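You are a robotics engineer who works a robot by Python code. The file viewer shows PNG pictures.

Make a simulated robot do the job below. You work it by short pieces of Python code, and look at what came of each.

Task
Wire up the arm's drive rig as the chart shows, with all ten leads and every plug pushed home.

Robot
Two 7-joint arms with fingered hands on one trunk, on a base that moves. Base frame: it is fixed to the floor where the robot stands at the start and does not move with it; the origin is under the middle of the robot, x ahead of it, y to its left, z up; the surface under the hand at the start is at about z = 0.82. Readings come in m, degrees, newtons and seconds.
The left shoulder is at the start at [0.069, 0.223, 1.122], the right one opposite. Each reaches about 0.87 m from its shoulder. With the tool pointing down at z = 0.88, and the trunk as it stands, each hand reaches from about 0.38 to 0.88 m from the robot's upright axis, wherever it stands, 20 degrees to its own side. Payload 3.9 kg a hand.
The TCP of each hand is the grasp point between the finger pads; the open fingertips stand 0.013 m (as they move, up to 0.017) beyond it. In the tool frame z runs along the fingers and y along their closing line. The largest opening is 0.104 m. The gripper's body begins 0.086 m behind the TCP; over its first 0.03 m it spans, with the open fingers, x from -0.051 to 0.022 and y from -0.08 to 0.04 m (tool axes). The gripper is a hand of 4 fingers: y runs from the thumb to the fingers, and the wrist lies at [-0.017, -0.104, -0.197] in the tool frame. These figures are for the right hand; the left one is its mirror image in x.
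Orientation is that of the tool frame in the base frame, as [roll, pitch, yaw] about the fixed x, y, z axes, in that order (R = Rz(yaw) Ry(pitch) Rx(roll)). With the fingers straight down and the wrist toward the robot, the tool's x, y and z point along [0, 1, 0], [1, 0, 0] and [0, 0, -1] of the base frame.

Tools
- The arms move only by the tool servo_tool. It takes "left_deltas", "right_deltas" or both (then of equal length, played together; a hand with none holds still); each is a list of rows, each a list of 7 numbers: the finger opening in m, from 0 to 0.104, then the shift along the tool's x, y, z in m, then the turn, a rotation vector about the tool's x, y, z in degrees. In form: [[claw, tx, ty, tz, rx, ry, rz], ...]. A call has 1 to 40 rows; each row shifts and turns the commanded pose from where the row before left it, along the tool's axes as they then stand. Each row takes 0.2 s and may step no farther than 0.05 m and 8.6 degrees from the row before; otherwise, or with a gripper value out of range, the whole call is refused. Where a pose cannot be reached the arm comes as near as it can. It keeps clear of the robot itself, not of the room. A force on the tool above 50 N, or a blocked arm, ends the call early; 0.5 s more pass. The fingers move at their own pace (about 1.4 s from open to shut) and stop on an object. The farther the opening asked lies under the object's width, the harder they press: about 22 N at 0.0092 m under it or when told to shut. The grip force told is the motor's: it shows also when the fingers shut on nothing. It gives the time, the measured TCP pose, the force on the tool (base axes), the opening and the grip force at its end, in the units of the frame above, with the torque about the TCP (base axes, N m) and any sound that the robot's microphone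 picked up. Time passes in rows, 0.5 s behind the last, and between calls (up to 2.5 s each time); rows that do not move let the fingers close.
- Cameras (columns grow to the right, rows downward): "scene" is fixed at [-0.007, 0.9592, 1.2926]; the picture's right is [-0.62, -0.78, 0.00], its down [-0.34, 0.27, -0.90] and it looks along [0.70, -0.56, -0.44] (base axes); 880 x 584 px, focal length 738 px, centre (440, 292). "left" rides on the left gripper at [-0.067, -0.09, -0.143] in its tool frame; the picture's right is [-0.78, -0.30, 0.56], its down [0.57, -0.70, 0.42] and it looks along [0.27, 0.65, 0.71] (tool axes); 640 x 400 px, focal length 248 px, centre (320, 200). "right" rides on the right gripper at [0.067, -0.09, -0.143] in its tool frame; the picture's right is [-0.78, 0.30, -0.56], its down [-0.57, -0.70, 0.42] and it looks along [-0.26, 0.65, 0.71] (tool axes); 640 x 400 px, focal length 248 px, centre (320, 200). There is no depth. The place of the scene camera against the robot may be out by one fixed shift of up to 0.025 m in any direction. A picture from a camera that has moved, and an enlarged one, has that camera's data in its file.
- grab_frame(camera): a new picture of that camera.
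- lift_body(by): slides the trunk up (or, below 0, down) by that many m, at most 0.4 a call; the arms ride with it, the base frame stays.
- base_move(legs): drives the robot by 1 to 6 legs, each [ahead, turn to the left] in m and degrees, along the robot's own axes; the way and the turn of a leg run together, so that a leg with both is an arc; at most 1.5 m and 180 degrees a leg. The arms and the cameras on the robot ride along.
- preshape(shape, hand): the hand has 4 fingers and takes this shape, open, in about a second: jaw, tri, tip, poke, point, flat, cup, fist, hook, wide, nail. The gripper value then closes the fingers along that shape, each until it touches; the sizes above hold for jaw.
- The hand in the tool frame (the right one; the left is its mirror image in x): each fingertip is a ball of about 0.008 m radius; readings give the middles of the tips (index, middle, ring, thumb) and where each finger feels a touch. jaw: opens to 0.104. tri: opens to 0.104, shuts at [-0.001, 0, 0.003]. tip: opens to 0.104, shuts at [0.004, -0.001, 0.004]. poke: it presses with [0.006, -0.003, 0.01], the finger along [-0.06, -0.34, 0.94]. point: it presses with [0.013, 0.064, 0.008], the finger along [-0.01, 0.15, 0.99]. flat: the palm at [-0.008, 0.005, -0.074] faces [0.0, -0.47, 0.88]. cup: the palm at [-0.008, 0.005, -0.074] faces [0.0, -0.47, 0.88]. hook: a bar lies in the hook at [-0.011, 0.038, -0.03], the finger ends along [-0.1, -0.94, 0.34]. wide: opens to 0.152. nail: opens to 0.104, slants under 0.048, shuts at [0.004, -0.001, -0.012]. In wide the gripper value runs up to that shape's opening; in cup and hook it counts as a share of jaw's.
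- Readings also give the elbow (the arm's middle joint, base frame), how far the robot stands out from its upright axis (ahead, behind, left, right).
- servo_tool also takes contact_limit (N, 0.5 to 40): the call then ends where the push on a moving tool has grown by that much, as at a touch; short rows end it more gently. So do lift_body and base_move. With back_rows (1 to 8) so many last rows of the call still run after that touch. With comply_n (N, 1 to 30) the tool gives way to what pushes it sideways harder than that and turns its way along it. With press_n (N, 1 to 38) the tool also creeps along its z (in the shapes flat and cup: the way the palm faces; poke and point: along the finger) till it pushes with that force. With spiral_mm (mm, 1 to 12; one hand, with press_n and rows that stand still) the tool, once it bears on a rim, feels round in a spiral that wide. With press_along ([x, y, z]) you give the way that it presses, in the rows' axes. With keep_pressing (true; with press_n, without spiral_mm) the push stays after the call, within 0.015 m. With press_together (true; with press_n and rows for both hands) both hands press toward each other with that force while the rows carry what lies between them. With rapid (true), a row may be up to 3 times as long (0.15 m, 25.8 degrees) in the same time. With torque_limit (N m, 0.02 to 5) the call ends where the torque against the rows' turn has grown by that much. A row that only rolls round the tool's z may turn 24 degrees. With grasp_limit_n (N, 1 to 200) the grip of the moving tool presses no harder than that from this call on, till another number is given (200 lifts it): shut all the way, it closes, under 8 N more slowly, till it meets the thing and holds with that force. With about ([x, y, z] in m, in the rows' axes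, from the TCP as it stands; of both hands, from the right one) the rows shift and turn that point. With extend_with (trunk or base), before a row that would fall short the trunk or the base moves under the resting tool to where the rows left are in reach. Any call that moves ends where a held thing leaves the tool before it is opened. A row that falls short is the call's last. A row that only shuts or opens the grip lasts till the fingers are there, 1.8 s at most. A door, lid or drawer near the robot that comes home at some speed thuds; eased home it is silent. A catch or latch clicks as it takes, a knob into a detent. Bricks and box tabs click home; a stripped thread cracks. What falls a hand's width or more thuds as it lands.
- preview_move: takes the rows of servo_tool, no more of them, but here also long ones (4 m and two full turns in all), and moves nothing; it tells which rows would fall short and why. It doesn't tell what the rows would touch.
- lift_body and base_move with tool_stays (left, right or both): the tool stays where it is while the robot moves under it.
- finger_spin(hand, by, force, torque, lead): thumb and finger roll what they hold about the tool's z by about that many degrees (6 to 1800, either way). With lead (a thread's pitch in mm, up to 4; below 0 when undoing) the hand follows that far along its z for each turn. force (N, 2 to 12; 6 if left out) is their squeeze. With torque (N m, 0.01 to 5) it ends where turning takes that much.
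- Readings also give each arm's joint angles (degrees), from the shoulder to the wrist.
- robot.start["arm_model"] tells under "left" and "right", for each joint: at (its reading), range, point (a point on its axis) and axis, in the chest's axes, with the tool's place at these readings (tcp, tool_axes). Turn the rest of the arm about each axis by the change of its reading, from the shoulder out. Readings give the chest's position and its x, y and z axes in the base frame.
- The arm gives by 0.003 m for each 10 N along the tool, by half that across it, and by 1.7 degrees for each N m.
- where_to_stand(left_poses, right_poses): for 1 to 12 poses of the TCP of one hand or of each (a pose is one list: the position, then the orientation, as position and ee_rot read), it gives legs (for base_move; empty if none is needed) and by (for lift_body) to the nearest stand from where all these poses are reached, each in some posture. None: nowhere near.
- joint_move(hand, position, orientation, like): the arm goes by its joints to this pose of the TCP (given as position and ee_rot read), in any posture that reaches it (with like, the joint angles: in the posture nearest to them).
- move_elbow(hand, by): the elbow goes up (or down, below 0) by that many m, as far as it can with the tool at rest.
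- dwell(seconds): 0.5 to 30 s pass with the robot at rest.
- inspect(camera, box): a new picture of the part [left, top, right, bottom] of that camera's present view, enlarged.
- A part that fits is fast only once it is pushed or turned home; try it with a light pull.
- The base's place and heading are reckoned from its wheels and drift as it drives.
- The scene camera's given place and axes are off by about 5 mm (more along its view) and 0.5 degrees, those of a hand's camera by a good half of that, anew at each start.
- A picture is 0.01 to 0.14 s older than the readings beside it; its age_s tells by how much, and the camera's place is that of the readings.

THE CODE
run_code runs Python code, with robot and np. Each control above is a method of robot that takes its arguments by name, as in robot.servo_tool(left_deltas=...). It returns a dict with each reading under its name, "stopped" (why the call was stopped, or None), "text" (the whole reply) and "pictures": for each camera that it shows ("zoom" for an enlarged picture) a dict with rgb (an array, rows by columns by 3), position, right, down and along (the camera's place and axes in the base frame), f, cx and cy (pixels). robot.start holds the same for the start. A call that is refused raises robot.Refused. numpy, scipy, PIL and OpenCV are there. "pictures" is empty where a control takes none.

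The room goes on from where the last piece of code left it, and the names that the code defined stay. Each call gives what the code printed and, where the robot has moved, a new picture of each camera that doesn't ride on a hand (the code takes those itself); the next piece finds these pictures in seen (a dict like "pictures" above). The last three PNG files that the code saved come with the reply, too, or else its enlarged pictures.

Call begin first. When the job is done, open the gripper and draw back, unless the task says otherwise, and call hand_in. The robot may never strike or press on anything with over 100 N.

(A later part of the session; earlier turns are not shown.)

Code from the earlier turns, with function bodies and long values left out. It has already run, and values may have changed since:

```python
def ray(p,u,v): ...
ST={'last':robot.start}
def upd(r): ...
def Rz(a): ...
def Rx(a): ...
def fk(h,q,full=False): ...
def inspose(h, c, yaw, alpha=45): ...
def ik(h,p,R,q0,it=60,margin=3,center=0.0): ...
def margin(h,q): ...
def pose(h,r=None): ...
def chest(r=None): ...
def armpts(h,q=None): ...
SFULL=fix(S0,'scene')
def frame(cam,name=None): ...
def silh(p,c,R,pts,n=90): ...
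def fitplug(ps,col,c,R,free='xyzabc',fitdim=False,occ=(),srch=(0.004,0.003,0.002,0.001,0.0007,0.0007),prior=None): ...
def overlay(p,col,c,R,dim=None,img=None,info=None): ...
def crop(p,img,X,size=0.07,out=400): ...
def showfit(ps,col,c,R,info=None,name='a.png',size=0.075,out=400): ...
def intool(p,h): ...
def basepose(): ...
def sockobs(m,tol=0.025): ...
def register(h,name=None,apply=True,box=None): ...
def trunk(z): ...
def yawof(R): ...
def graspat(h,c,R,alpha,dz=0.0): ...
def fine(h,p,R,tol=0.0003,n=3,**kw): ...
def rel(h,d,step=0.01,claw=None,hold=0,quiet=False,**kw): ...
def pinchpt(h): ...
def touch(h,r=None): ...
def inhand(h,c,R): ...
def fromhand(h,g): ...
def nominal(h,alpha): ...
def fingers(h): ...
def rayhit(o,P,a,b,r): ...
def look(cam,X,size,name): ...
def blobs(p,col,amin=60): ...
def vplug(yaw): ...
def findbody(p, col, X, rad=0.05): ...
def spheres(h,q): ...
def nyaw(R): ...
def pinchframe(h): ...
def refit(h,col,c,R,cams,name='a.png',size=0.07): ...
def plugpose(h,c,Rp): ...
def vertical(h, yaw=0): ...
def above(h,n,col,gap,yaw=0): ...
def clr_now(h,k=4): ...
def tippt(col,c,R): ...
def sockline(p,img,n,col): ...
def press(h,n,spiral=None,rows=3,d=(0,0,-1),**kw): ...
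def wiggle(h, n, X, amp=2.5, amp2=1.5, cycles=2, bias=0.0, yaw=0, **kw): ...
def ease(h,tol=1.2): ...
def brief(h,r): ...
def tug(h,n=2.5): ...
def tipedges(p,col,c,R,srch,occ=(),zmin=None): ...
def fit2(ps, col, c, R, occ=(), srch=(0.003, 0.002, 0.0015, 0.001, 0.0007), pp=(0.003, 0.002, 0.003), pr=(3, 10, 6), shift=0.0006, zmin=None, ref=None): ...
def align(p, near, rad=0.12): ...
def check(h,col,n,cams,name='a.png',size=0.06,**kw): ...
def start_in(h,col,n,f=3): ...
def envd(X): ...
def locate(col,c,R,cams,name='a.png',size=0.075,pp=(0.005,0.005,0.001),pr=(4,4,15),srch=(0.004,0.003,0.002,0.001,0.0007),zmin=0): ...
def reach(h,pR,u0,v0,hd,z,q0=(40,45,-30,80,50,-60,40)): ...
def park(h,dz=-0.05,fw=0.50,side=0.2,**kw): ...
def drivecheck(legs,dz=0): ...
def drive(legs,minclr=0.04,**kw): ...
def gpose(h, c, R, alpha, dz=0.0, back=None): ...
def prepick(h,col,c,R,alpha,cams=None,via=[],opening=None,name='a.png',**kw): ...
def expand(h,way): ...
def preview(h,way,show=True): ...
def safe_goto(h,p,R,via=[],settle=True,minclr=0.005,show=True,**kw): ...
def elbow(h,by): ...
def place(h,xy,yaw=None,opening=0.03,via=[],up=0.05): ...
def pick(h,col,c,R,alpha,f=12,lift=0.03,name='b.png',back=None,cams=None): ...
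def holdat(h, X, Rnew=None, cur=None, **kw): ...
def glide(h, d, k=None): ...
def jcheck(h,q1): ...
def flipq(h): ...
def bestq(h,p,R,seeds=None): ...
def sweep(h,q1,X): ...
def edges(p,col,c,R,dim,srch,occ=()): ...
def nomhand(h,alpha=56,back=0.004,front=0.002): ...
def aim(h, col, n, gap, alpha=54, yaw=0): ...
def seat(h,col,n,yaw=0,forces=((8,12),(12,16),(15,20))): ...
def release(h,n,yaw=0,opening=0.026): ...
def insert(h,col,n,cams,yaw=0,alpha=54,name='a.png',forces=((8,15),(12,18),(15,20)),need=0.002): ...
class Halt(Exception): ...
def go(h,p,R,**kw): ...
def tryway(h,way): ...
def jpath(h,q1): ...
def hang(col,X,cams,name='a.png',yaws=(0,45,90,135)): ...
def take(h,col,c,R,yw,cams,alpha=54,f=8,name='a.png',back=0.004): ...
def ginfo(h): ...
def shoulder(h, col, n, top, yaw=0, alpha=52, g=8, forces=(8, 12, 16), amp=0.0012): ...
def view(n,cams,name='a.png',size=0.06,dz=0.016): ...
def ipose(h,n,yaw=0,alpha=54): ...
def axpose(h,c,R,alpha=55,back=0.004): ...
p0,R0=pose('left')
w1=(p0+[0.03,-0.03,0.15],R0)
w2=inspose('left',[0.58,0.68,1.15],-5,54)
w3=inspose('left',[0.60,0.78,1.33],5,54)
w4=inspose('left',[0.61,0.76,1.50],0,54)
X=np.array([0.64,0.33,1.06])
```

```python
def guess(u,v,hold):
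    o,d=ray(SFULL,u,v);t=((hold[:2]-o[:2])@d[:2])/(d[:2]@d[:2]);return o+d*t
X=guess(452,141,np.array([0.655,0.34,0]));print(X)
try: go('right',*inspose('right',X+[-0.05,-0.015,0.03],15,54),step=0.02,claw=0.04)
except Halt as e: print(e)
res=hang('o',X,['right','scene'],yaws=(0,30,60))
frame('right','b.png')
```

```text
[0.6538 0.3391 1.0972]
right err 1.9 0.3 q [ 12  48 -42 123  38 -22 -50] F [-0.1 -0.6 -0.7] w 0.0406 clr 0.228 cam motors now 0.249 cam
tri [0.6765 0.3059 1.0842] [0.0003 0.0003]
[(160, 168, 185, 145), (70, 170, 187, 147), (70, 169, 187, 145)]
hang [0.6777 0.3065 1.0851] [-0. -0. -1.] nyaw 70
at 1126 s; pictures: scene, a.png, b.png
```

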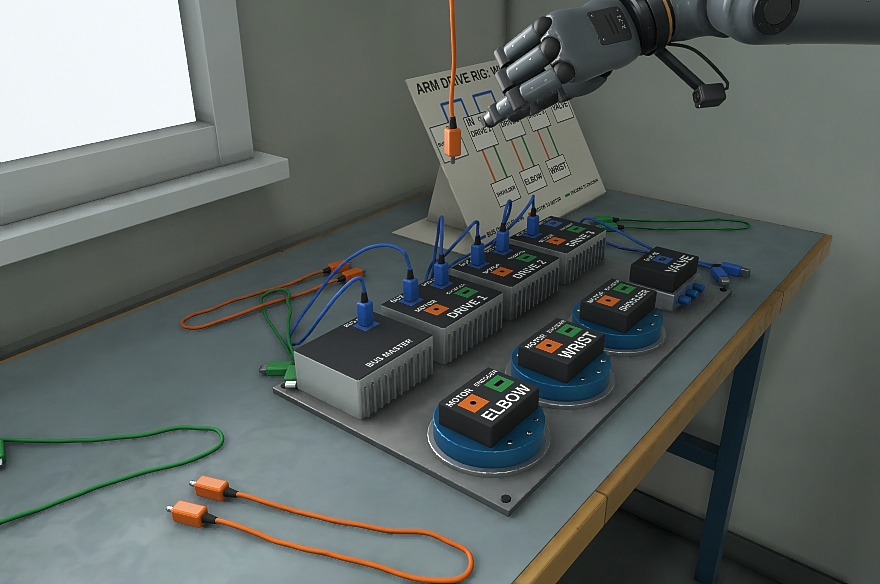

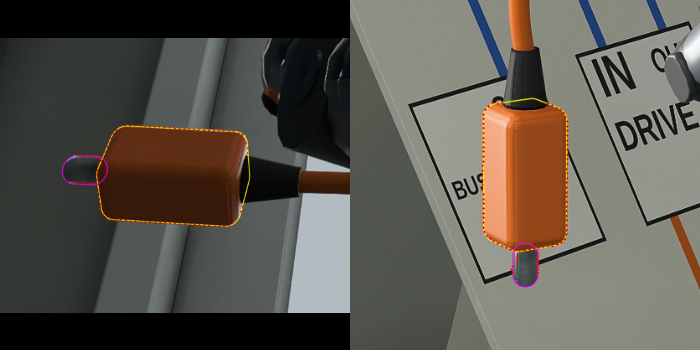

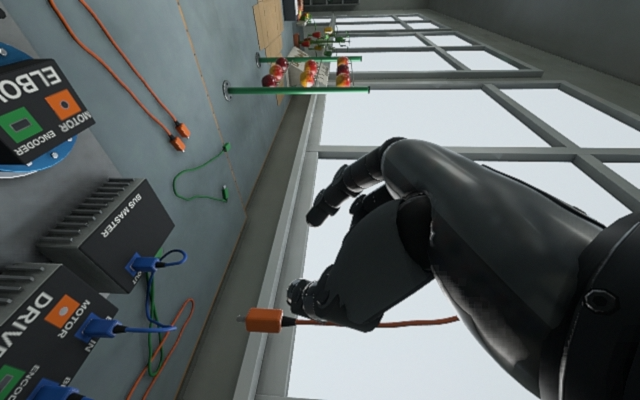

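```python
def face(R,yw):
    # for the square orange body: the symmetric attitude whose face normal looks back along yw
    d=Rz(yw)@[1,0,0];return min((R@Rx(a) for a in (0,90,180,270)),key=lambda Q:Q[:,2]@d)
c,R=res;R=face(R,-20);print(nyaw(R))
out=take('right','o',c,R,-18,['right','scene'],alpha=54,back=0.006)
ginfo('right')
```

```text
159.53280595095515
right err 4.1 0.6 q [  6  12 -34 100 -17 -32 -22] F [-0.4 -0.4 -0.3] w 0.0361 clr 0.208 thumb plugs now 0.206 thumb
plug [0.6792 0.307  1.087 ] yaw -50.2 pitch/roll [-89.3   0.3] 168 / 177 sd [0.6 0.1 0.2 0.3 0.5 1.4]
off [-0.9 -2.2  3.4] nyaw 157
plug [0.6784 0.3062 1.0859] yaw 164.7 pitch/roll [-89.6   0.1] 171 / 187 sd [0.6 0.1 0.2 0.3 0.5 1.4]
off [ 0.2 -0.1 -3.8] nyaw 157
right p [0.678  0.3064 1.1008] F [ 0.1 -0.1 -0. ] w 0.0072 g 8.2 i--t stop  {}
[0.0077, 0.0099, 0.004] [-0.0018, -0.015, 0.0032]
tip [0.6786 0.3045 1.0866] axis [-0.054 -0.101 -0.993] nyaw 162.5 131 / 145 sd [0.6 0.1 0.2 0.5 0.7 1.6] shift [-0.  -0.2] align []
right alpha 55.5 side tilt -5.9 normal vs closing -0.2 pinch in plug [-9.2 -0.5  1.1]
at 1134 s; pictures: scene, a.png
```

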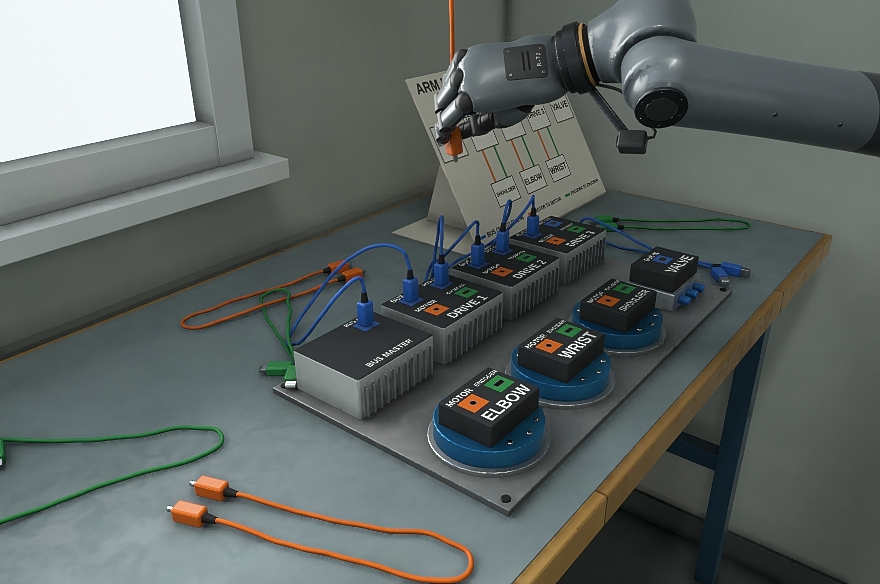

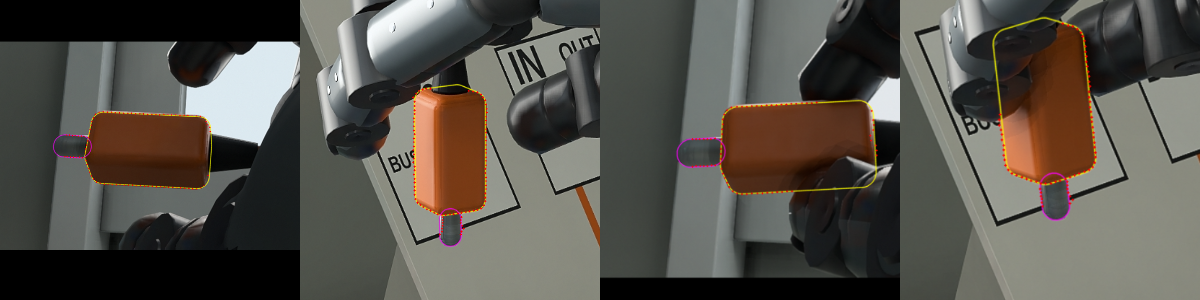

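```python
try:
    go('left',*inspose('left',[0.66,0.31,1.44],-10,54),step=0.015)
    go('right',*inspose('right',[0.68,0.20,1.10],0,54),step=0.015)
    trunk(1.32)
    go('left',*inspose('left',[0.68,0.27,1.25],-10,54),step=0.015)
    go('right',*aim('right','o','D2_mot',0.03,54),step=0.012)
    register('right')
    check('right','o','D2_mot',['right','scene'])
    ginfo('right')
except Halt as e: print(e)
frame('right','b.png');clr_now('right');clr_now('left')
```

```text
NOT REACHED: left hand would fall short: row 1, 2, 3 (row 1: joint 2 at its end (1 is at the shoulder); short by 0.022 m and 0.0 degrees; another posture of the arm reaches the last pose; with extend_with the robot looks for a place from which the rows are in reach)
move not done
[(np.float64(0.211), 'cam', 'motors'), (np.float64(0.211), 'thumb', 'plugs'), (np.float64(0.212), 'cam', 'motors'), (np.float64(0.231), 'palm', 'plugs')]
[(np.float64(0.471), 'elbow', 'pole'), (np.float64(0.504), 'fore', 'pole'), (np.float64(0.521), 'fore', 'pole'), (np.float64(0.538), 'upper', 'pole')]
at 1136 s; pictures: scene, b.png
```

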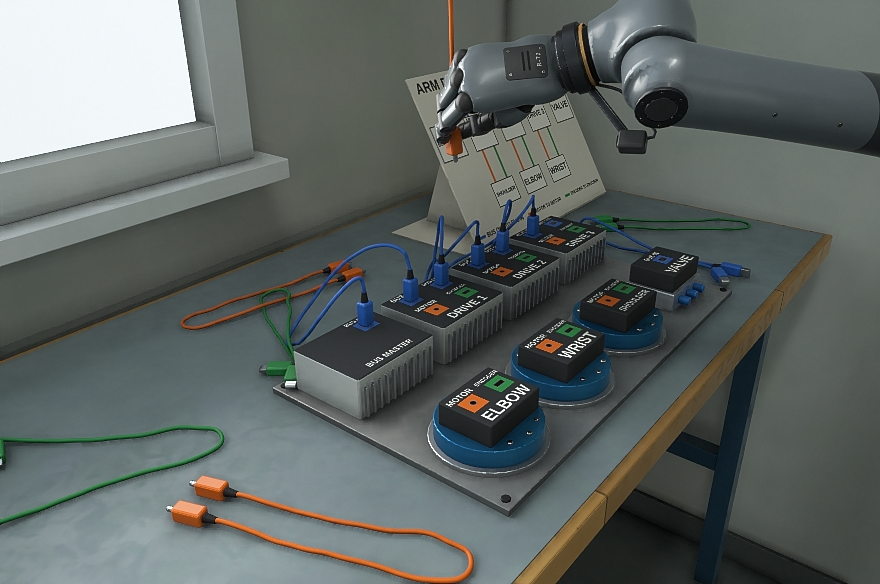

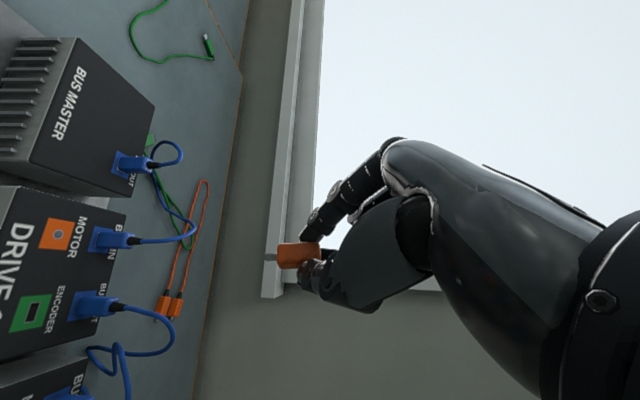

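```python
print(armpts('left').round(2))
L=lambda x,y,z,yw=-10: inspose('left',[x,y,z],yw,54)
for way in ([L(.60,.42,1.42)],[L(.60,.42,1.42),L(.57,.52,1.28)],[L(.60,.42,1.42),L(.57,.52,1.28),L(.57,.52,1.15)],[L(.60,.42,1.42),L(.57,.52,1.28),L(.57,.52,1.15),L(.64,.36,1.30)]):
    tryway('left',way)
```

```text
[[0.13 0.53 1.43]
 [0.11 0.59 1.44]
 [0.16 0.65 1.49]
 [0.29 0.76 1.6 ]
 [0.36 0.67 1.59]
 [0.48 0.46 1.6 ]
 [0.51 0.42 1.58]]
every row is in reach (np.float64(0.239), 'mcp', 'other wrist') [-65. 128.  71. 130.  32. -10.  25.]
left hand would fall short: row 7, 8, 9, 10, 11 (row 7: joint 1 at its end (1 is at the shoulder); short by 0.011 m and 1.0 degrees; another posture of the arm reaches the last pose; with extend_with  (np.float64(0.196), 'mcp', 'other fore') [ -31.  129.   20.  123. -113.  -17.  167.]
left hand would fall short: row 7, 8, 9, 10, 11, 12, 13, 14, 15 (row 7: joint 1 at its end (1 is at the shoulder); short by 0.011 m and 1.0 degrees; another posture of the arm reaches the last pose; w (np.float64(0.141), 'mcp', 'other fore') [-65. 146.  26. 111. -88. -39. 135.]
left hand would fall short: row 7, 8, 9, 10, 11, 12, 13, 14, 15, 22, 23, 24 (row 7: joint 1 at its end (1 is at the shoulder); short by 0.011 m and 1.0 degrees; another posture of the arm reaches the  (np.float64(0.112), 'mcp', 'other wrist') [-65. 146.  59. 109. -65.  -9. 124.]
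at 1140 s; pictures: scene
```

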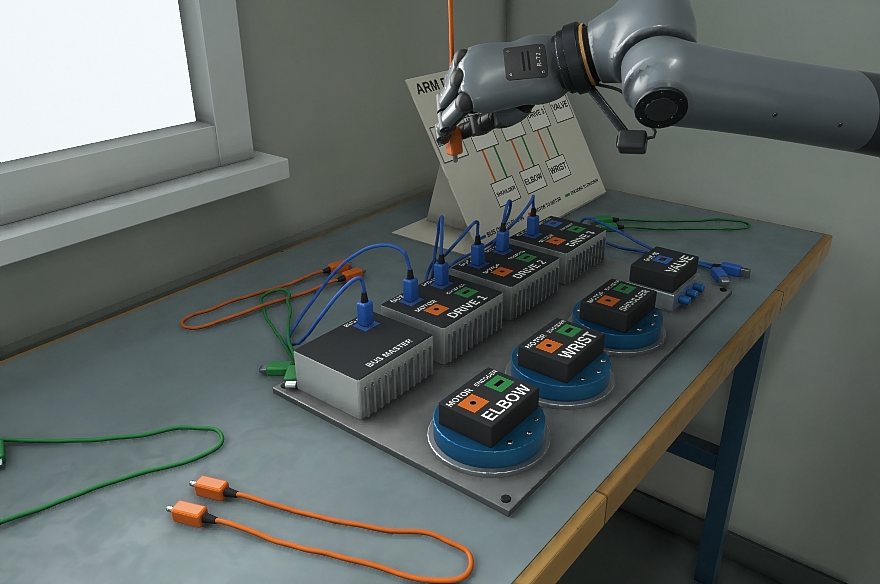

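```python
for way in ([L(.60,.50,1.47,-30),L(.58,.62,1.36,-35),L(.58,.62,1.2,-30)],[L(.60,.50,1.47,-30),L(.58,.62,1.36,-35),L(.58,.62,1.2,-30),L(.64,.45,1.2,-20)],[L(.60,.50,1.47,-30),L(.58,.62,1.36,-35),L(.58,.62,1.2,-30),L(.64,.45,1.2,-20),L(.68,.3,1.36,-20)],
  [L(.60,.50,1.47,-40),L(.58,.56,1.36,-50),L(.58,.56,1.2,-45)],[L(.60,.50,1.47,-40),L(.58,.56,1.36,-50),L(.58,.56,1.2,-45),L(.64,.45,1.2,-20),L(.68,.3,1.36,-20)]):
    tryway('left',way)
r=preview('left',expand('left',way),False);print(r.keys(),r['text'][:600])
```

```text
left hand would fall short: row 9, 11, 13, 16, 18 (row 9: joint 1, 5 at its end (1 is at the shoulder); short by 0.02 m and 2.0 degrees; another posture of the arm reaches the last pose; with extend_w (np.float64(0.261), 'mcp', 'other fore') [ -65.  111.   54.  120.  163.  -29. -133.]
left hand would fall short: row 9, 11, 13, 16, 18, 26 (row 9: joint 1, 5 at its end (1 is at the shoulder); short by 0.02 m and 2.0 degrees; another posture of the arm reaches the last pose; with exte (np.float64(0.116), 'mcp', 'other palm') [-65. 146.  44. 122. 104.  25. -58.]
left hand would fall short: row 9, 11, 13, 16, 18, 26, 27, 28, 29, 30, 31, 32, 33, 34 (row 9: joint 1, 5 at its end (1 is at the shoulder); short by 0.02 m and 2.0 degrees; another posture of the arm  (np.float64(0.115), 'mcp', 'other palm') [-65. 146.  71. 118.  98.   6. -40.]
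left hand would fall short: row 7, 8, 9, 10, 11, 13, 16, 18 (row 7: joint 1, 5 at its end (1 is at the shoulder); short by 0.028 m and 5.0 degrees; another posture of the arm reaches the last pose; wi (np.float64(0.221), 'mcp', 'other fore') [ -65.  121.   58.  119.  163.  -34. -135.]
left hand would fall short: row 7, 8, 9, 10, 11, 13, 16, 18, 23, 24, 25, 26, 27, 28, 29, 30, 31 (row 7: joint 1, 5 at its end (1 is at the shoulder); short by 0.028 m and 5.0 degrees; another posture  (np.float64(0.115), 'mcp', 'other palm') [-65. 146.  71. 118.  98.   6. -40.]
dict_keys(['stopped', 'text', 'left hand would fall short', 'left fingertips at the last pose, as now bent (base frame)', 'pictures']) left hand would fall short: row 7, 8, 9, 10, 11, 13, 16, 18, 23, 24, 25, 26, 27, 28, 29, 30, 31 (row 7: joint 1, 5 at its end (1 is at the shoulder); short by 0.028 m and 5.0 degrees; another posture of the arm reaches the last pose; with extend_with the robot looks for a place from which the rows are in reach)
left fingertips at the last pose, as now bent (base frame): [[0.587, 0.436, 1.359], [0.548, 0.458, 1.407], [0.553, 0.465, 1.426], [0.59, 0.462, 1.363]]
at 1146 s; pictures: scene
```

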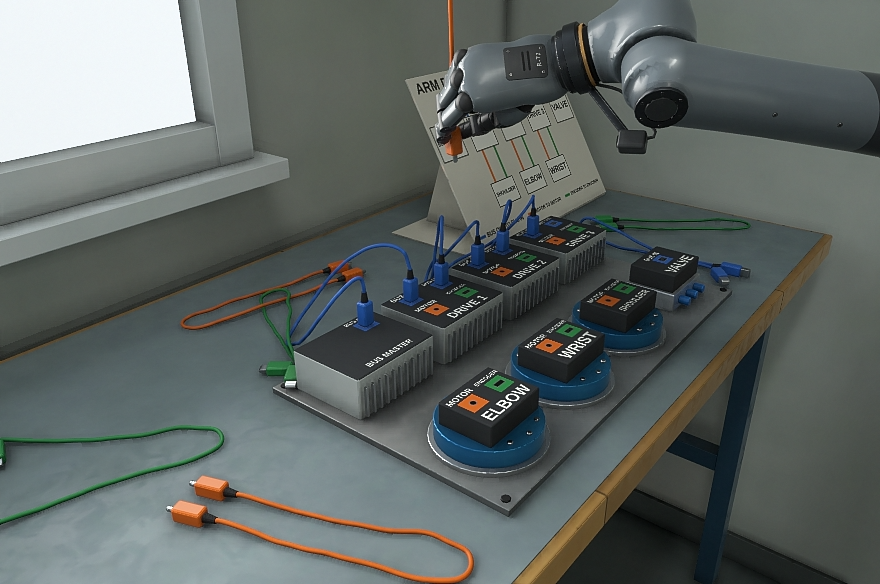

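```python
print(robot.start['arm_model']['left']['range'],np.round(robot.start['arm_model']['left']['axis'][0],2))
p,Rt=L(.66,.33,1.42,-15)
qs=bestq('left',p,Rt,seeds=[(110,80,-100,104,-39,15,96),(90,70,-90,104,-39,15,96),(120,90,-100,104,-20,15,80)])
for q in qs: print(q.round(),margin('left',q),jcheck('left',q),armpts('left',q)[3]);print(jpath('left',q),np.linalg.norm(jpath('left',q)-pose('right')[0],axis=1))
```

```text
[[-66.0, 170.0], [-23.0, 147.0], [-147.0, 147.0], [2.0, 144.0], [-164.0, 164.0], [-115.0, 115.0], [-172.0, 172.0]] [ 0.   -0.96 -0.3 ]
[ 114.   68. -108.  107.  -42.    3.  103.] 37.47759415626312 ((0.201, 'tcp', 'other palm'), np.float64(0.384)) [0.3419 0.7591 1.5923]
[[0.6255 0.3246 1.4978]
 [0.6814 0.5253 1.6122]
 [0.681  0.6694 1.6476]
 [0.7084 0.6389 1.5956]
 [0.7083 0.4571 1.5258]
 [0.6599 0.3301 1.4251]] [0.4008 0.5562 0.6562 0.5969 0.4519 0.3256]
at 1146 s; pictures: none, as the robot has not moved
```

```python
W=[L(.63,.58,1.48),L(.63,.72,1.38),L(.62,.74,1.27,-5),L(.60,.68,1.15,-5),L(.64,.5,1.15,-10),L(.68,.3,1.36,-15)]
for k in range(1,7): tryway('left',W[:k])
tryway('right',[inspose('right',[0.68,0.46,1.16],20,54)])
```

```text
every row is in reach (np.float64(0.287), 'mcp', 'other wrist') [-58. 113.  80. 118. 136. -28. -74.]
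every row is in reach (np.float64(0.256), 'thumb', 'pole') [ -53.  105.   59.  104.  163.  -40. -117.]
every row is in reach (np.float64(0.201), 'thumb', 'pole') [ -32.   98.   25.  108.  163.  -31. -128.]
every row is in reach (np.float64(0.201), 'thumb', 'pole') [ -11.   88.   -8.  115.  156.  -18. -137.]
every row is in reach (np.float64(0.105), 'mcp', 'other palm') [  60.   81.  -79.  121.  153.    8. -125.]
every row is in reach (np.float64(0.085), 'mcp', 'other palm') [ 134.   48. -122.  111.  163.   16.  -82.]
every row is in reach (np.float64(0.19), 'wrist', 'other thumb') [ 41.  34. -58. 101.  37. -22. -39.]
at 1151 s; pictures: scene
```

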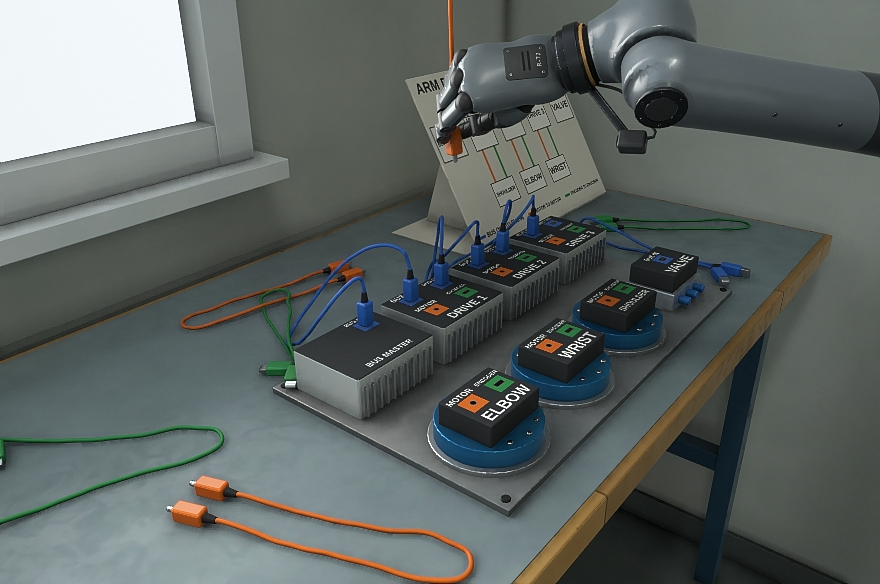

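```python
def qway(h,qs,n=8):
    c,C=chest();q0=np.array(ST['last'][h+'_joint angles']);out=[]
    for q1 in qs:
        q1=np.array(q1,float)
        for t in np.linspace(0,1,n+1)[1:]:
            p,R=fk(h,q0+(q1-q0)*t);out.append((C@p+c,C@R))
        q0=q1
    return out
way=qway('left',[[-37,102,26,100,-4,41,39]])
print(np.array([w[0] for w in way]).round(2))
try:
    go('right',*inspose('right',[0.69,0.47,1.20],20,54),step=0.015)
    print(np.linalg.norm(np.array([w[0] for w in way])-pose('right')[0],axis=1))
    if np.linalg.norm(np.array([w[0] for w in way])-pose('right')[0],axis=1).max()<0.385:
        go('left',*way[-1],via=way[:-1],step=0.015)
except Halt as e: print(e)
```

```text
[[0.66 0.38 1.52]
 [0.68 0.43 1.53]
 [0.69 0.49 1.54]
 [0.69 0.55 1.53]
 [0.69 0.6  1.51]
 [0.67 0.65 1.48]
 [0.66 0.7  1.44]
 [0.63 0.73 1.38]]
right err 3.5 0.5 q [ 43  32 -54 103  39 -27 -39] F [ 0.1  0.  -0.6] w 0.0058 clr 0.148 wrist other thumb now 0.295 thumb
[0.3299 0.3321 0.3353 0.3369 0.3358 0.3322 0.3275 0.3242]
left err 1.3 0.2 q [-29 100  20 100  -8  42  42] F [ 0.2 -0.2 -0.2] w 0.0092 clr 0.169 thumb other wrist now 0.226 fore
at 1166 s; pictures: scene
```

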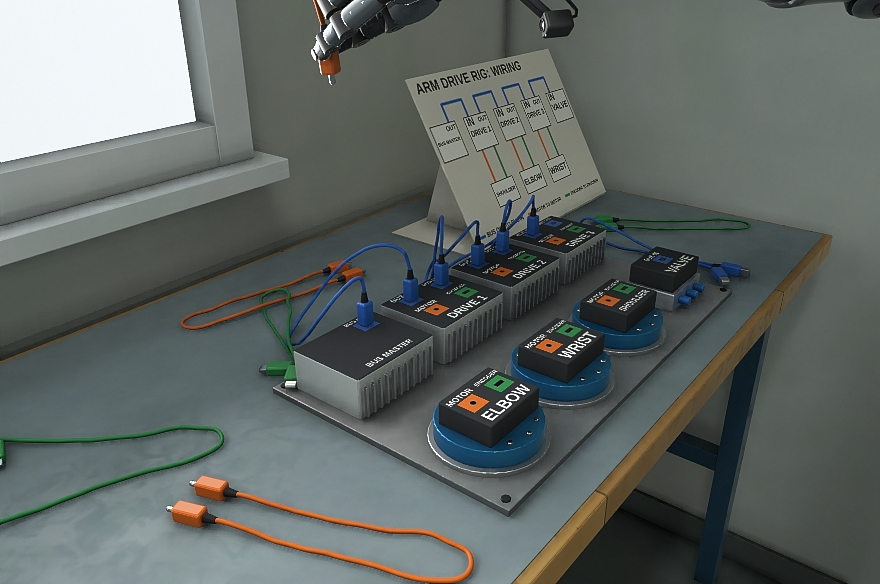

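```python
def qfor(h,pR,seed):
    c,C=chest();q,e=ik(h,C.T@(pR[0]-c),C.T@pR[1],seed,80,center=0.1);return q
def goq(h,qs,n=8,**kw):
    way=qway(h,qs,n);return go(h,*way[-1],via=way[:-1],**kw)
try:
    go('left',*L(.60,.68,1.15,-10),via=[L(.62,.72,1.27,-8)],step=0.015)
    go('right',*inspose('right',[0.69,0.38,1.10],10,54),step=0.015)
    q=qfor('left',L(.64,.55,1.2,-15),(40,70,-70,110,-30,10,50));print(q.round())
    goq('left',[q],step=0.015)
    go('right',*inspose('right',[0.69,0.24,1.10],0,54),step=0.015)
    q=qfor('left',L(.67,.36,1.32,-15),(90,70,-100,110,-30,0,80));print(q.round())
    goq('left',[q],step=0.015)
except Halt as e: print(e)
check('right','o',None,['right','scene'],'a.png');ginfo('right')
check('left','o',None,['left'],'b.png',srch=(0.006,0.004,0.003,0.002,0.001,0.0007),pr=(15,10,15),pp=(0.002,0.002,0.002));ginfo('left')
```

```text
left err 2.0 0.6 q [-11  80 -20 106 -10  27  14] F [0.2 0.2 0.1] w 0.0099 clr 0.169 rmcp other mcp now 0.207 wrist
right err 2.8 0.3 q [ 27  33 -50 100  26 -20 -38] F [ 0.1  0.2 -0.1] w 0.0057 clr 0.186 mcp other rmcp now 0.203 thumb
[ 19.  78. -42. 109. -24.  18.  35.]
left err 0.9 0.4 q [ 21  80 -45 110 -18  17  30] F [-0.2 -0.2 -0.1] w 0.0099 clr 0.142 mcp other palm now 0.263 wrist
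right err 2.0 0.3 q [ 16  47 -40 108  26 -17 -34] F [ 0.2  0.  -0.4] w 0.007 clr 0.168 mcp other mcp now 0.21 thumb
[ 90.  69. -97. 109. -32.  -4.  75.]
left err 1.7 0.3 q [ 88  70 -96 113 -17  -6  60] F [ 0.   0.2 -0.3] w 0.0099 clr 0.167 mcp other palm now 0.355 elbow
tip [0.691  0.2381 1.0957] axis [-0.04  -0.111 -0.993] nyaw 177.3 117 / 131 sd [0.5 0.2 0.2 0.5 0.6 1.6] shift [ 0.  -0.1] align []
right alpha 56.4 side tilt -6.3 normal vs closing 2.5 pinch in plug [-7.5 -0.2  1.7]
tip [0.6701 0.3623 1.3171] axis [-0.25   0.171 -0.953] nyaw 174.3 53 / 58 sd [0.9 0.7 0.2 2.4 3.1 3.1] shift [] align []
left alpha 70.6 side tilt -5.7 normal vs closing 8.8 pinch in plug [-3.2  0.6  1.8]
at 1186 s; pictures: scene, a.png, b.png
```

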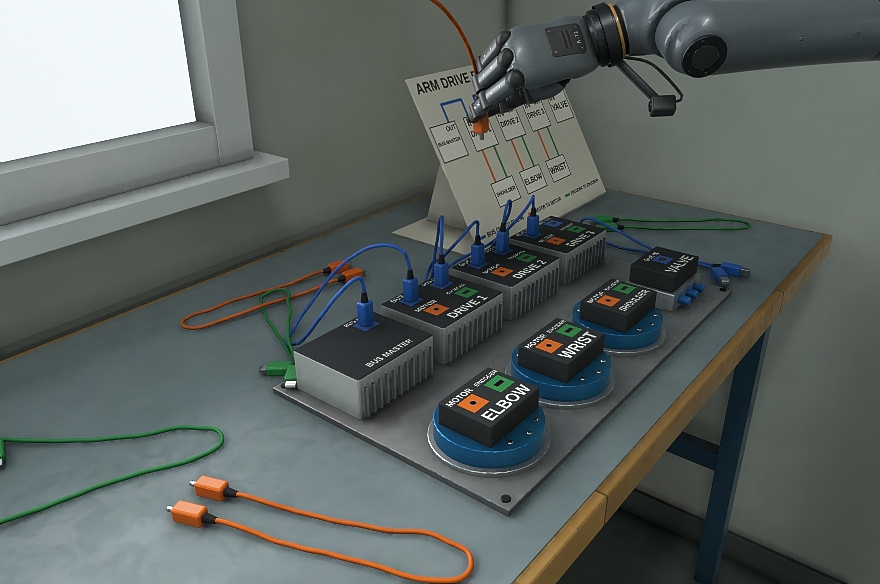

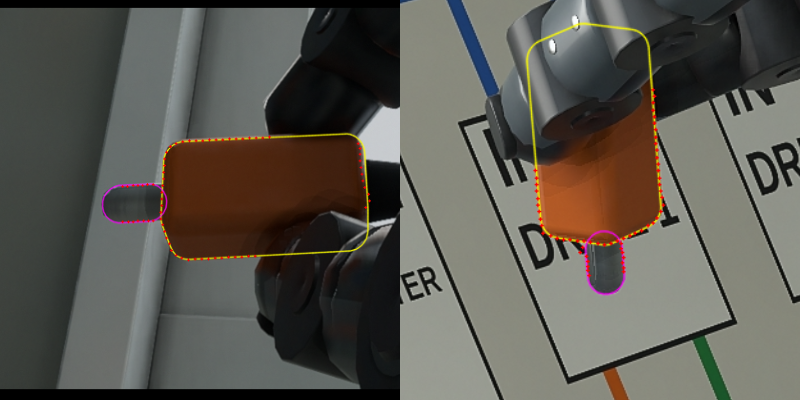

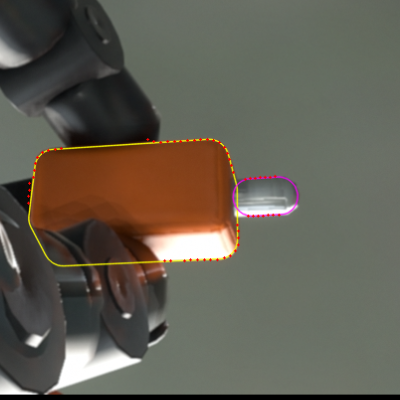

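```python
try:
    trunk(1.33)
    go('left',*L(.68,.29,1.23,-15),step=0.015)
    go('right',*aim('right','o','D2_mot',0.03,54),step=0.012)
    register('right')
    check('right','o','D2_mot',['right','scene'])
    ginfo('right')
except Halt as e: print(e)
frame('right','b.png');clr_now('right');clr_now('left')
```

```text
chest [0.0572 0.3729 1.3355] None
left err 0.8 0.5 q [  95   57 -100  106  -13  -12   61] F [-0.2 -0.  -0.2] w 0.0099 clr 0.146 thumb other palm now 0.311 elbow
right err 2.1 0.6 q [ 24  58 -58  93  40  12 -33] F [ 0.3  0.3 -0.1] w 0.0071 clr 0.049 cam motors now 0.048 cam
register right 4 shift mm [ 0.1 -0.7 -0.4] yaw -0.05 max res 0.7
tip [-1.6 -0.1 29.6] axis [-0.051  0.003 -0.999] nyaw 178.3 114 / 126 sd [0.5 0.3 0.1 0.5 0.6 1.7] shift [-0.1 -0.1] align [None, array([-0.1, -0.1])]
right alpha 57.2 side tilt -6.2 normal vs closing 4.9 pinch in plug [-7.8 -0.8  2.7]
[(np.float64(0.048), 'cam', 'motors'), (np.float64(0.051), 'cam', 'motors'), (np.float64(0.064), 'thumb', 'drives'), (np.float64(0.09), 'fore', 'motors')]
[(np.float64(0.312), 'elbow', 'pole'), (np.float64(0.327), 'thumb', 'plugs'), (np.float64(0.344), 'cam', 'motors'), (np.float64(0.345), 'cam', 'motors')]
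at 1193 s; pictures: scene, a.png, b.png
```

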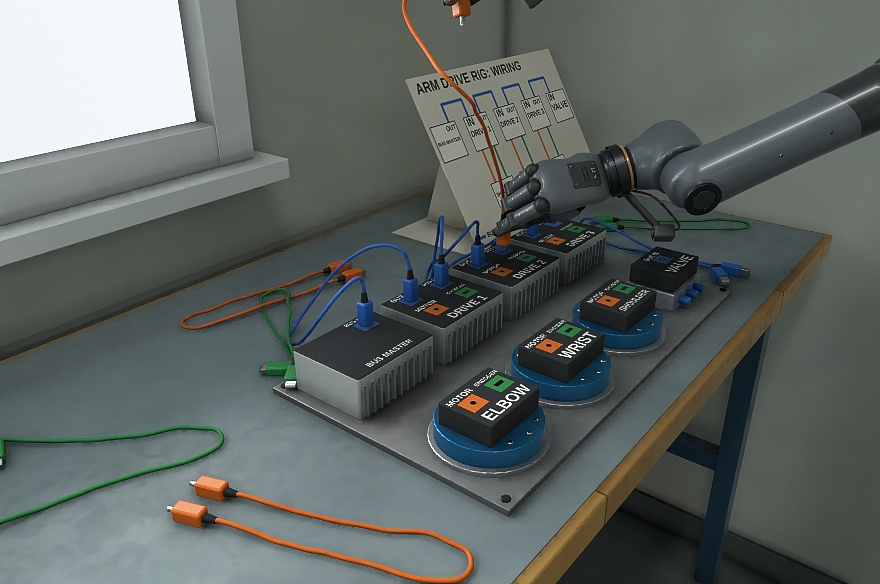

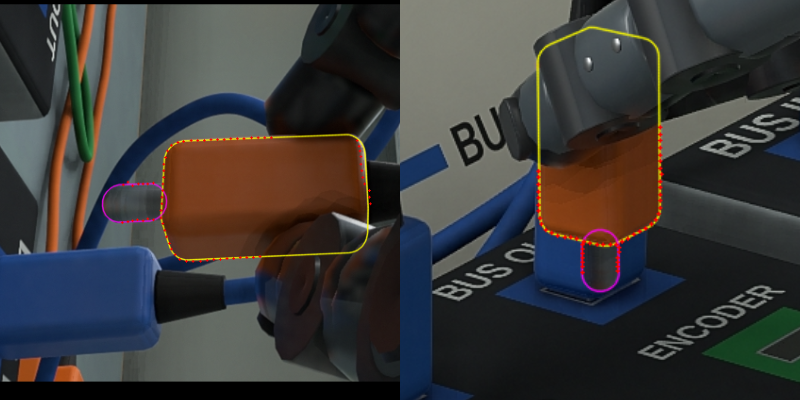

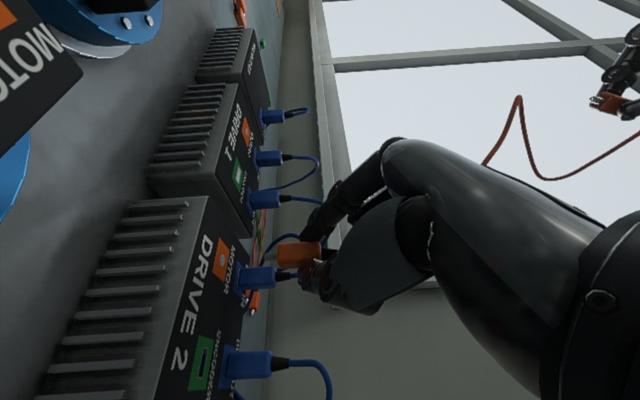

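```python
out=insert('right','o','D2_mot',['right','scene'],alpha=54,forces=((8,15),(12,18)))
print(out)
```

```text
right err 1.8 0.5 q [ 27  57 -63  88  39  16 -32] F [ 0.2 -0.2  0. ] w 0.0071 clr 0.03 cam motors now 0.031 cam
tip [ 0.2  0.6 11.9] axis [-0.046  0.003 -0.999] nyaw 178.6 117 / 123 sd [0.5 0.3 0.1 0.5 0.6 1.7] shift [0.1 0.2] align [array([ 0.8, -0.9]), array([-0.1, -0.1])]
tip [0.2 0.4 2.8] axis [-0.046 -0.005 -0.999] nyaw -179.0 106 / 122 sd [0.5 0.3 0.1 0.5 0.7 1.7] shift [-0.1 -0.2] align [None, array([-0.2, -0.1])]
[(np.float64(0.022), 'cam', 'motors'), (np.float64(0.024), 'cam', 'motors')]
right p [0.6966 0.1734 0.9144] F [-0.1  0.8  2.8] w 0.0073 g 8.2 i--t stop  {}
moved mm [-1.3  0.4 -6. ] planned [-1.5 -0.5  0. ]
tip [-0.4  0.6 -0.9] axis [-0.051  0.    -0.999] nyaw -178.1 93 / 107 sd [0.5 0.3 0.1 0.6 0.6 1.7] shift [0.2 0.8] align [None, array([-0.2, -0. ])]
NOT IN
None
at 1199 s; pictures: scene, a.png
```

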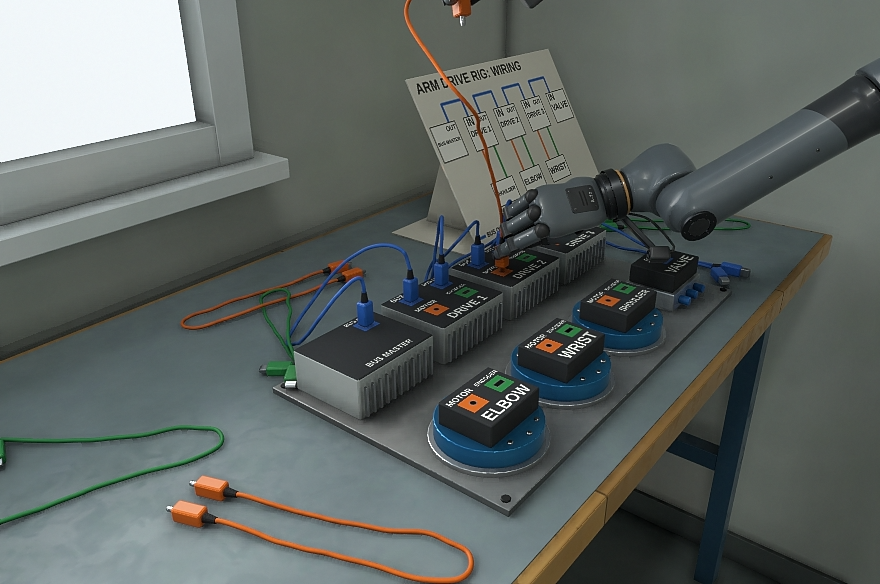

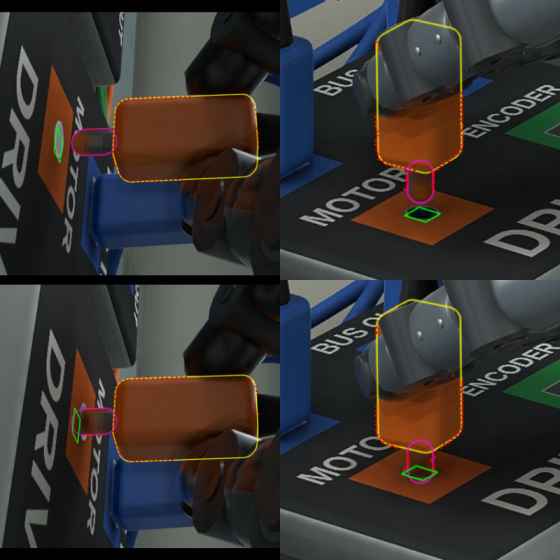

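```python
view('D2_mot',['right','scene'],'b.png',size=0.03,dz=0.004)
r=press('right',8,spiral=2,grasp_limit_n=14)
print(r['text'][:700])
c,R,ps=check('right','o','D2_mot',['right','scene'],'a.png')
```

```text
right p [0.6928 0.1759 0.9086] F [0.1 0.1 5.8] w 0.0063 g 14.5 i--t stop stopped in row 3 (right hand): it sank and bears again, or is held from two sides; the commanded pose is now t {'the right tool went since the first touch': [-0.0028, 0.0004, -0.005]}
moved mm [-3.8  2.5 -5.8] tips [0.0077, 0.01, 0.0038] [-0.0046, -0.0124, 0.0014] t 1216.1
t: 1216.1
left_position: [0.5895, 0.4414, 1.235]
left_ee_rot: [157.3, -50.6, 27.2]
left_ft_force: [0.2, 0.3, 0.9]
left_mean force: [-0.03, -0.04, -0.24]
left_torque: [-0.01, 0.02, -0.01]
left_grip_width: 0.0092
left_grasp_force: 8.2
left_shape: tip
left_fingertips: [[-0.0076, 0.0098, 0.0041], [0.011, -0.0015, -0.057], [0.0298, -0.004, -0.0652], [0.0027, -0.0149, 0.0027]]
left_touch: [[-0.0053, 0.005, 0.004], -, -, [0.0006, -0.0092, 0.0023]]
left_joint angles: [94.6, 56.8, -100.3, 106.0, -12.8, -12.1, 61.3]
left_elbow: [0.2007, 0.8028, 1.4189]
right_position: [0.6309, 0.3328, 0.9084]
right_ee_rot: [147.6, 47.9, 164.5]
right_ft_force: [-0.2, 0.1, 2.3]
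right_mean force: [0.06, 0.12, 5.79]
right
tip [ 0.1  0.8 -5.5] axis [ 0.018 -0.068 -0.998] nyaw -175.4 65 / 77 sd [0.5 0.3 0.2 0.9 0.9 1.7] shift [0.2 0.6] align [None, array([ 0.3, -0.1])]
at 1216 s; pictures: scene, b.png, a.png
```

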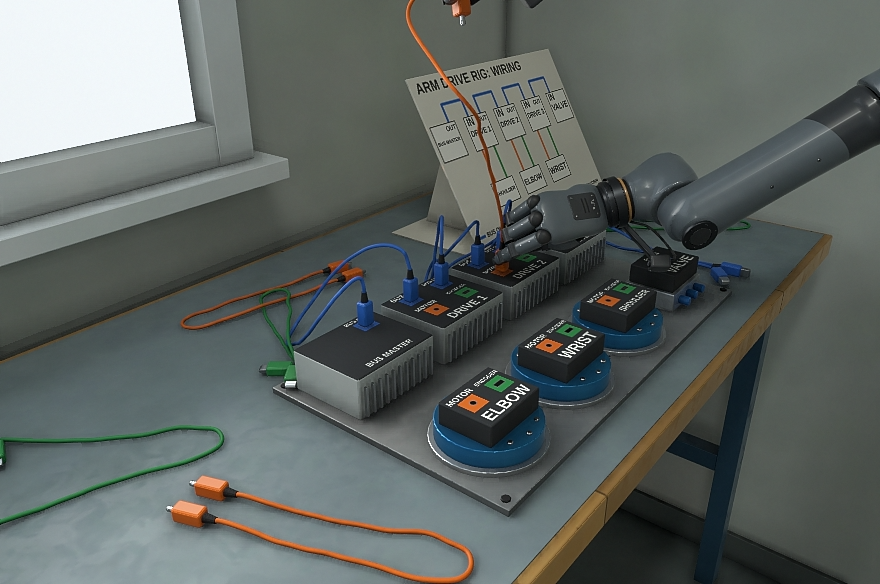

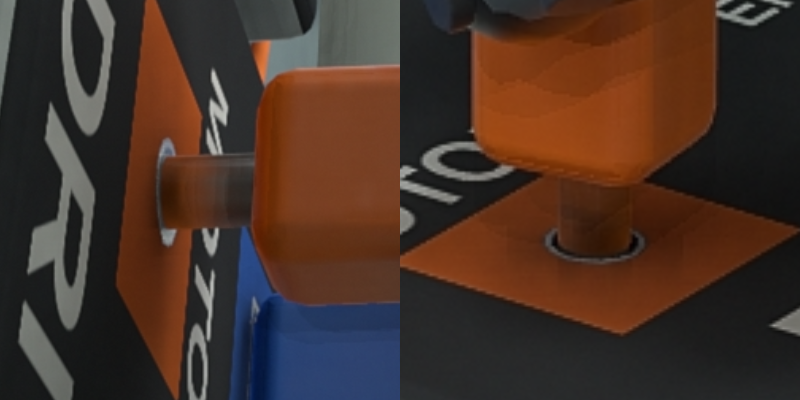

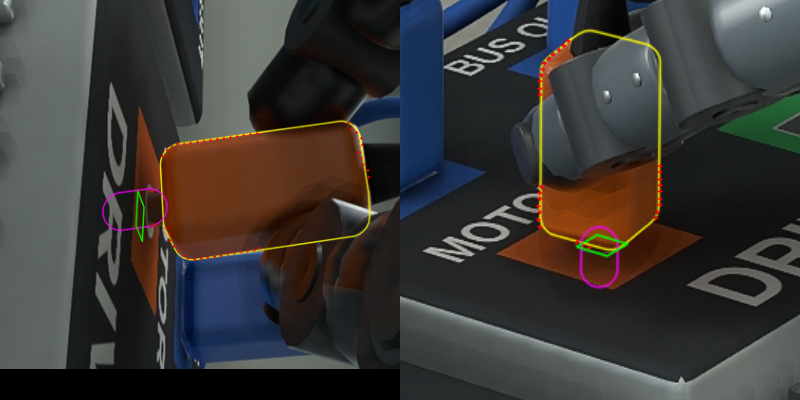

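```python
r=seat('right','o','D2_mot',0,((10,16),(13,18)))
view('D2_mot',['right','scene'],'a.png')
```

```text
right p [0.6934 0.1751 0.9035] F [-0.5  0.5  9.6] w 0.0041 g 16.2 i--t stop  {'heard': 'snap'}
moved mm [ 0.6 -0.8 -5.1] tips [0.0081, 0.0105, 0.0047] [-0.0063, -0.0105, 0.0025] t 1221.2
[(np.float64(-0.004), 'cam', 'motors'), (np.float64(-0.001), 'cam', 'motors')]
at 1221 s; pictures: scene, a.png
```

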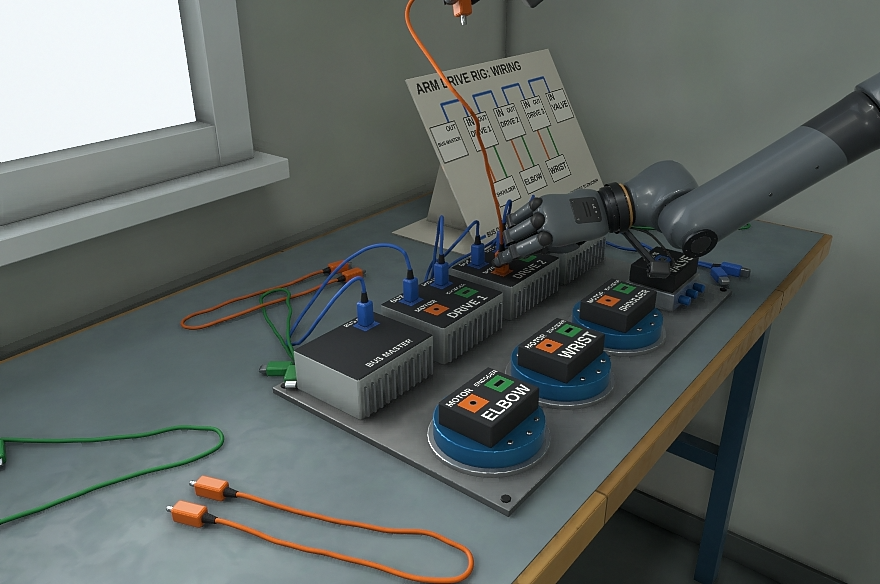

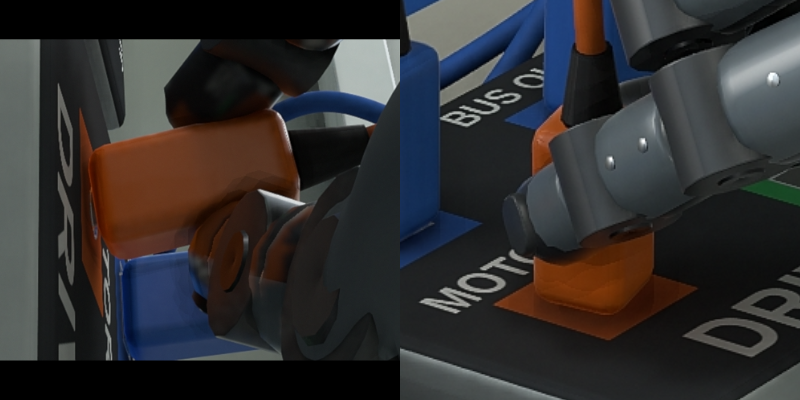

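```python
release('right','D2_mot')
try:
    go('right',*inspose('right',[0.60,0.10,1.02],10,50),step=0.015)
    go('left',*L(.56,.43,1.10,0),via=[L(.62,.37,1.2,-10)],step=0.015)
    go('left',*aim('left','o','E_mot',0.03,56),step=0.012)
    go('right',*inspose('right',[0.585,0.22,1.03],30,45),step=0.015)
    register('right')
    check('left','o','E_mot',['left','right']);ginfo('left')
except Halt as e: print(e)
frame('right','b.png');frame('left','c.png');clr_now('right');clr_now('left')
```

```text
eased F [ 0.3 -0.1 -0.9] [0.6934 0.1727 0.9058]
right p [0.6324 0.1741 0.9829] F [ 0.3 -0.3  0.4] w 0.0271 g 0.0  stop  {}
right err 1.5 0.5 q [ 19  90 -59 114  31  19 -18] F [ 0.  -0.   0.2] w 0.0271 clr 0.108 cam motors now 0.149 thumb
left err 2.2 0.3 q [  71   78 -106  133  -38  -38   65] F [-0.3  0.  -0.1] w 0.0095 clr 0.22 mcp other rmcp now 0.229 thumb
left err 2.3 0.2 q [  52   64 -105  102  -91  -41  108] F [-0.2 -0.   0.1] w 0.0096 clr 0.056 thumb motors now 0.057 thumb
right err 1.5 0.3 q [ 49  82 -86 109   2  26   9] F [ 0.  -0.5  0.3] w 0.0271 clr 0.153 thumb motors now 0.162 thumb
register right 6 shift mm [ 0.7  1.2 -0.2] yaw -0.04 max res 0.29
tip [-6.   0.  31.2] axis [-0.273  0.015 -0.962] nyaw 177.0 87 / 117 sd [0.5 0.3 0.1 0.6 0.4 1.7] shift [0.1 0.2] align [None, array([-0.2, -0. ])]
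left alpha 74.5 side tilt -5.7 normal vs closing 6.4 pinch in plug [-2.4  0.2  1.1]
[(np.float64(0.162), 'thumb', 'motors'), (np.float64(0.176), 'cam', 'motors'), (np.float64(0.177), 'cam', 'motors'), (np.float64(0.185), 'fore', 'motors')]
[(np.float64(0.056), 'thumb', 'motors'), (np.float64(0.078), 'palm', 'motors'), (np.float64(0.096), 'mcp', 'motors'), (np.float64(0.101), 'cam', 'table')]
at 1243 s; pictures: scene, a.png, b.png, c.png
```

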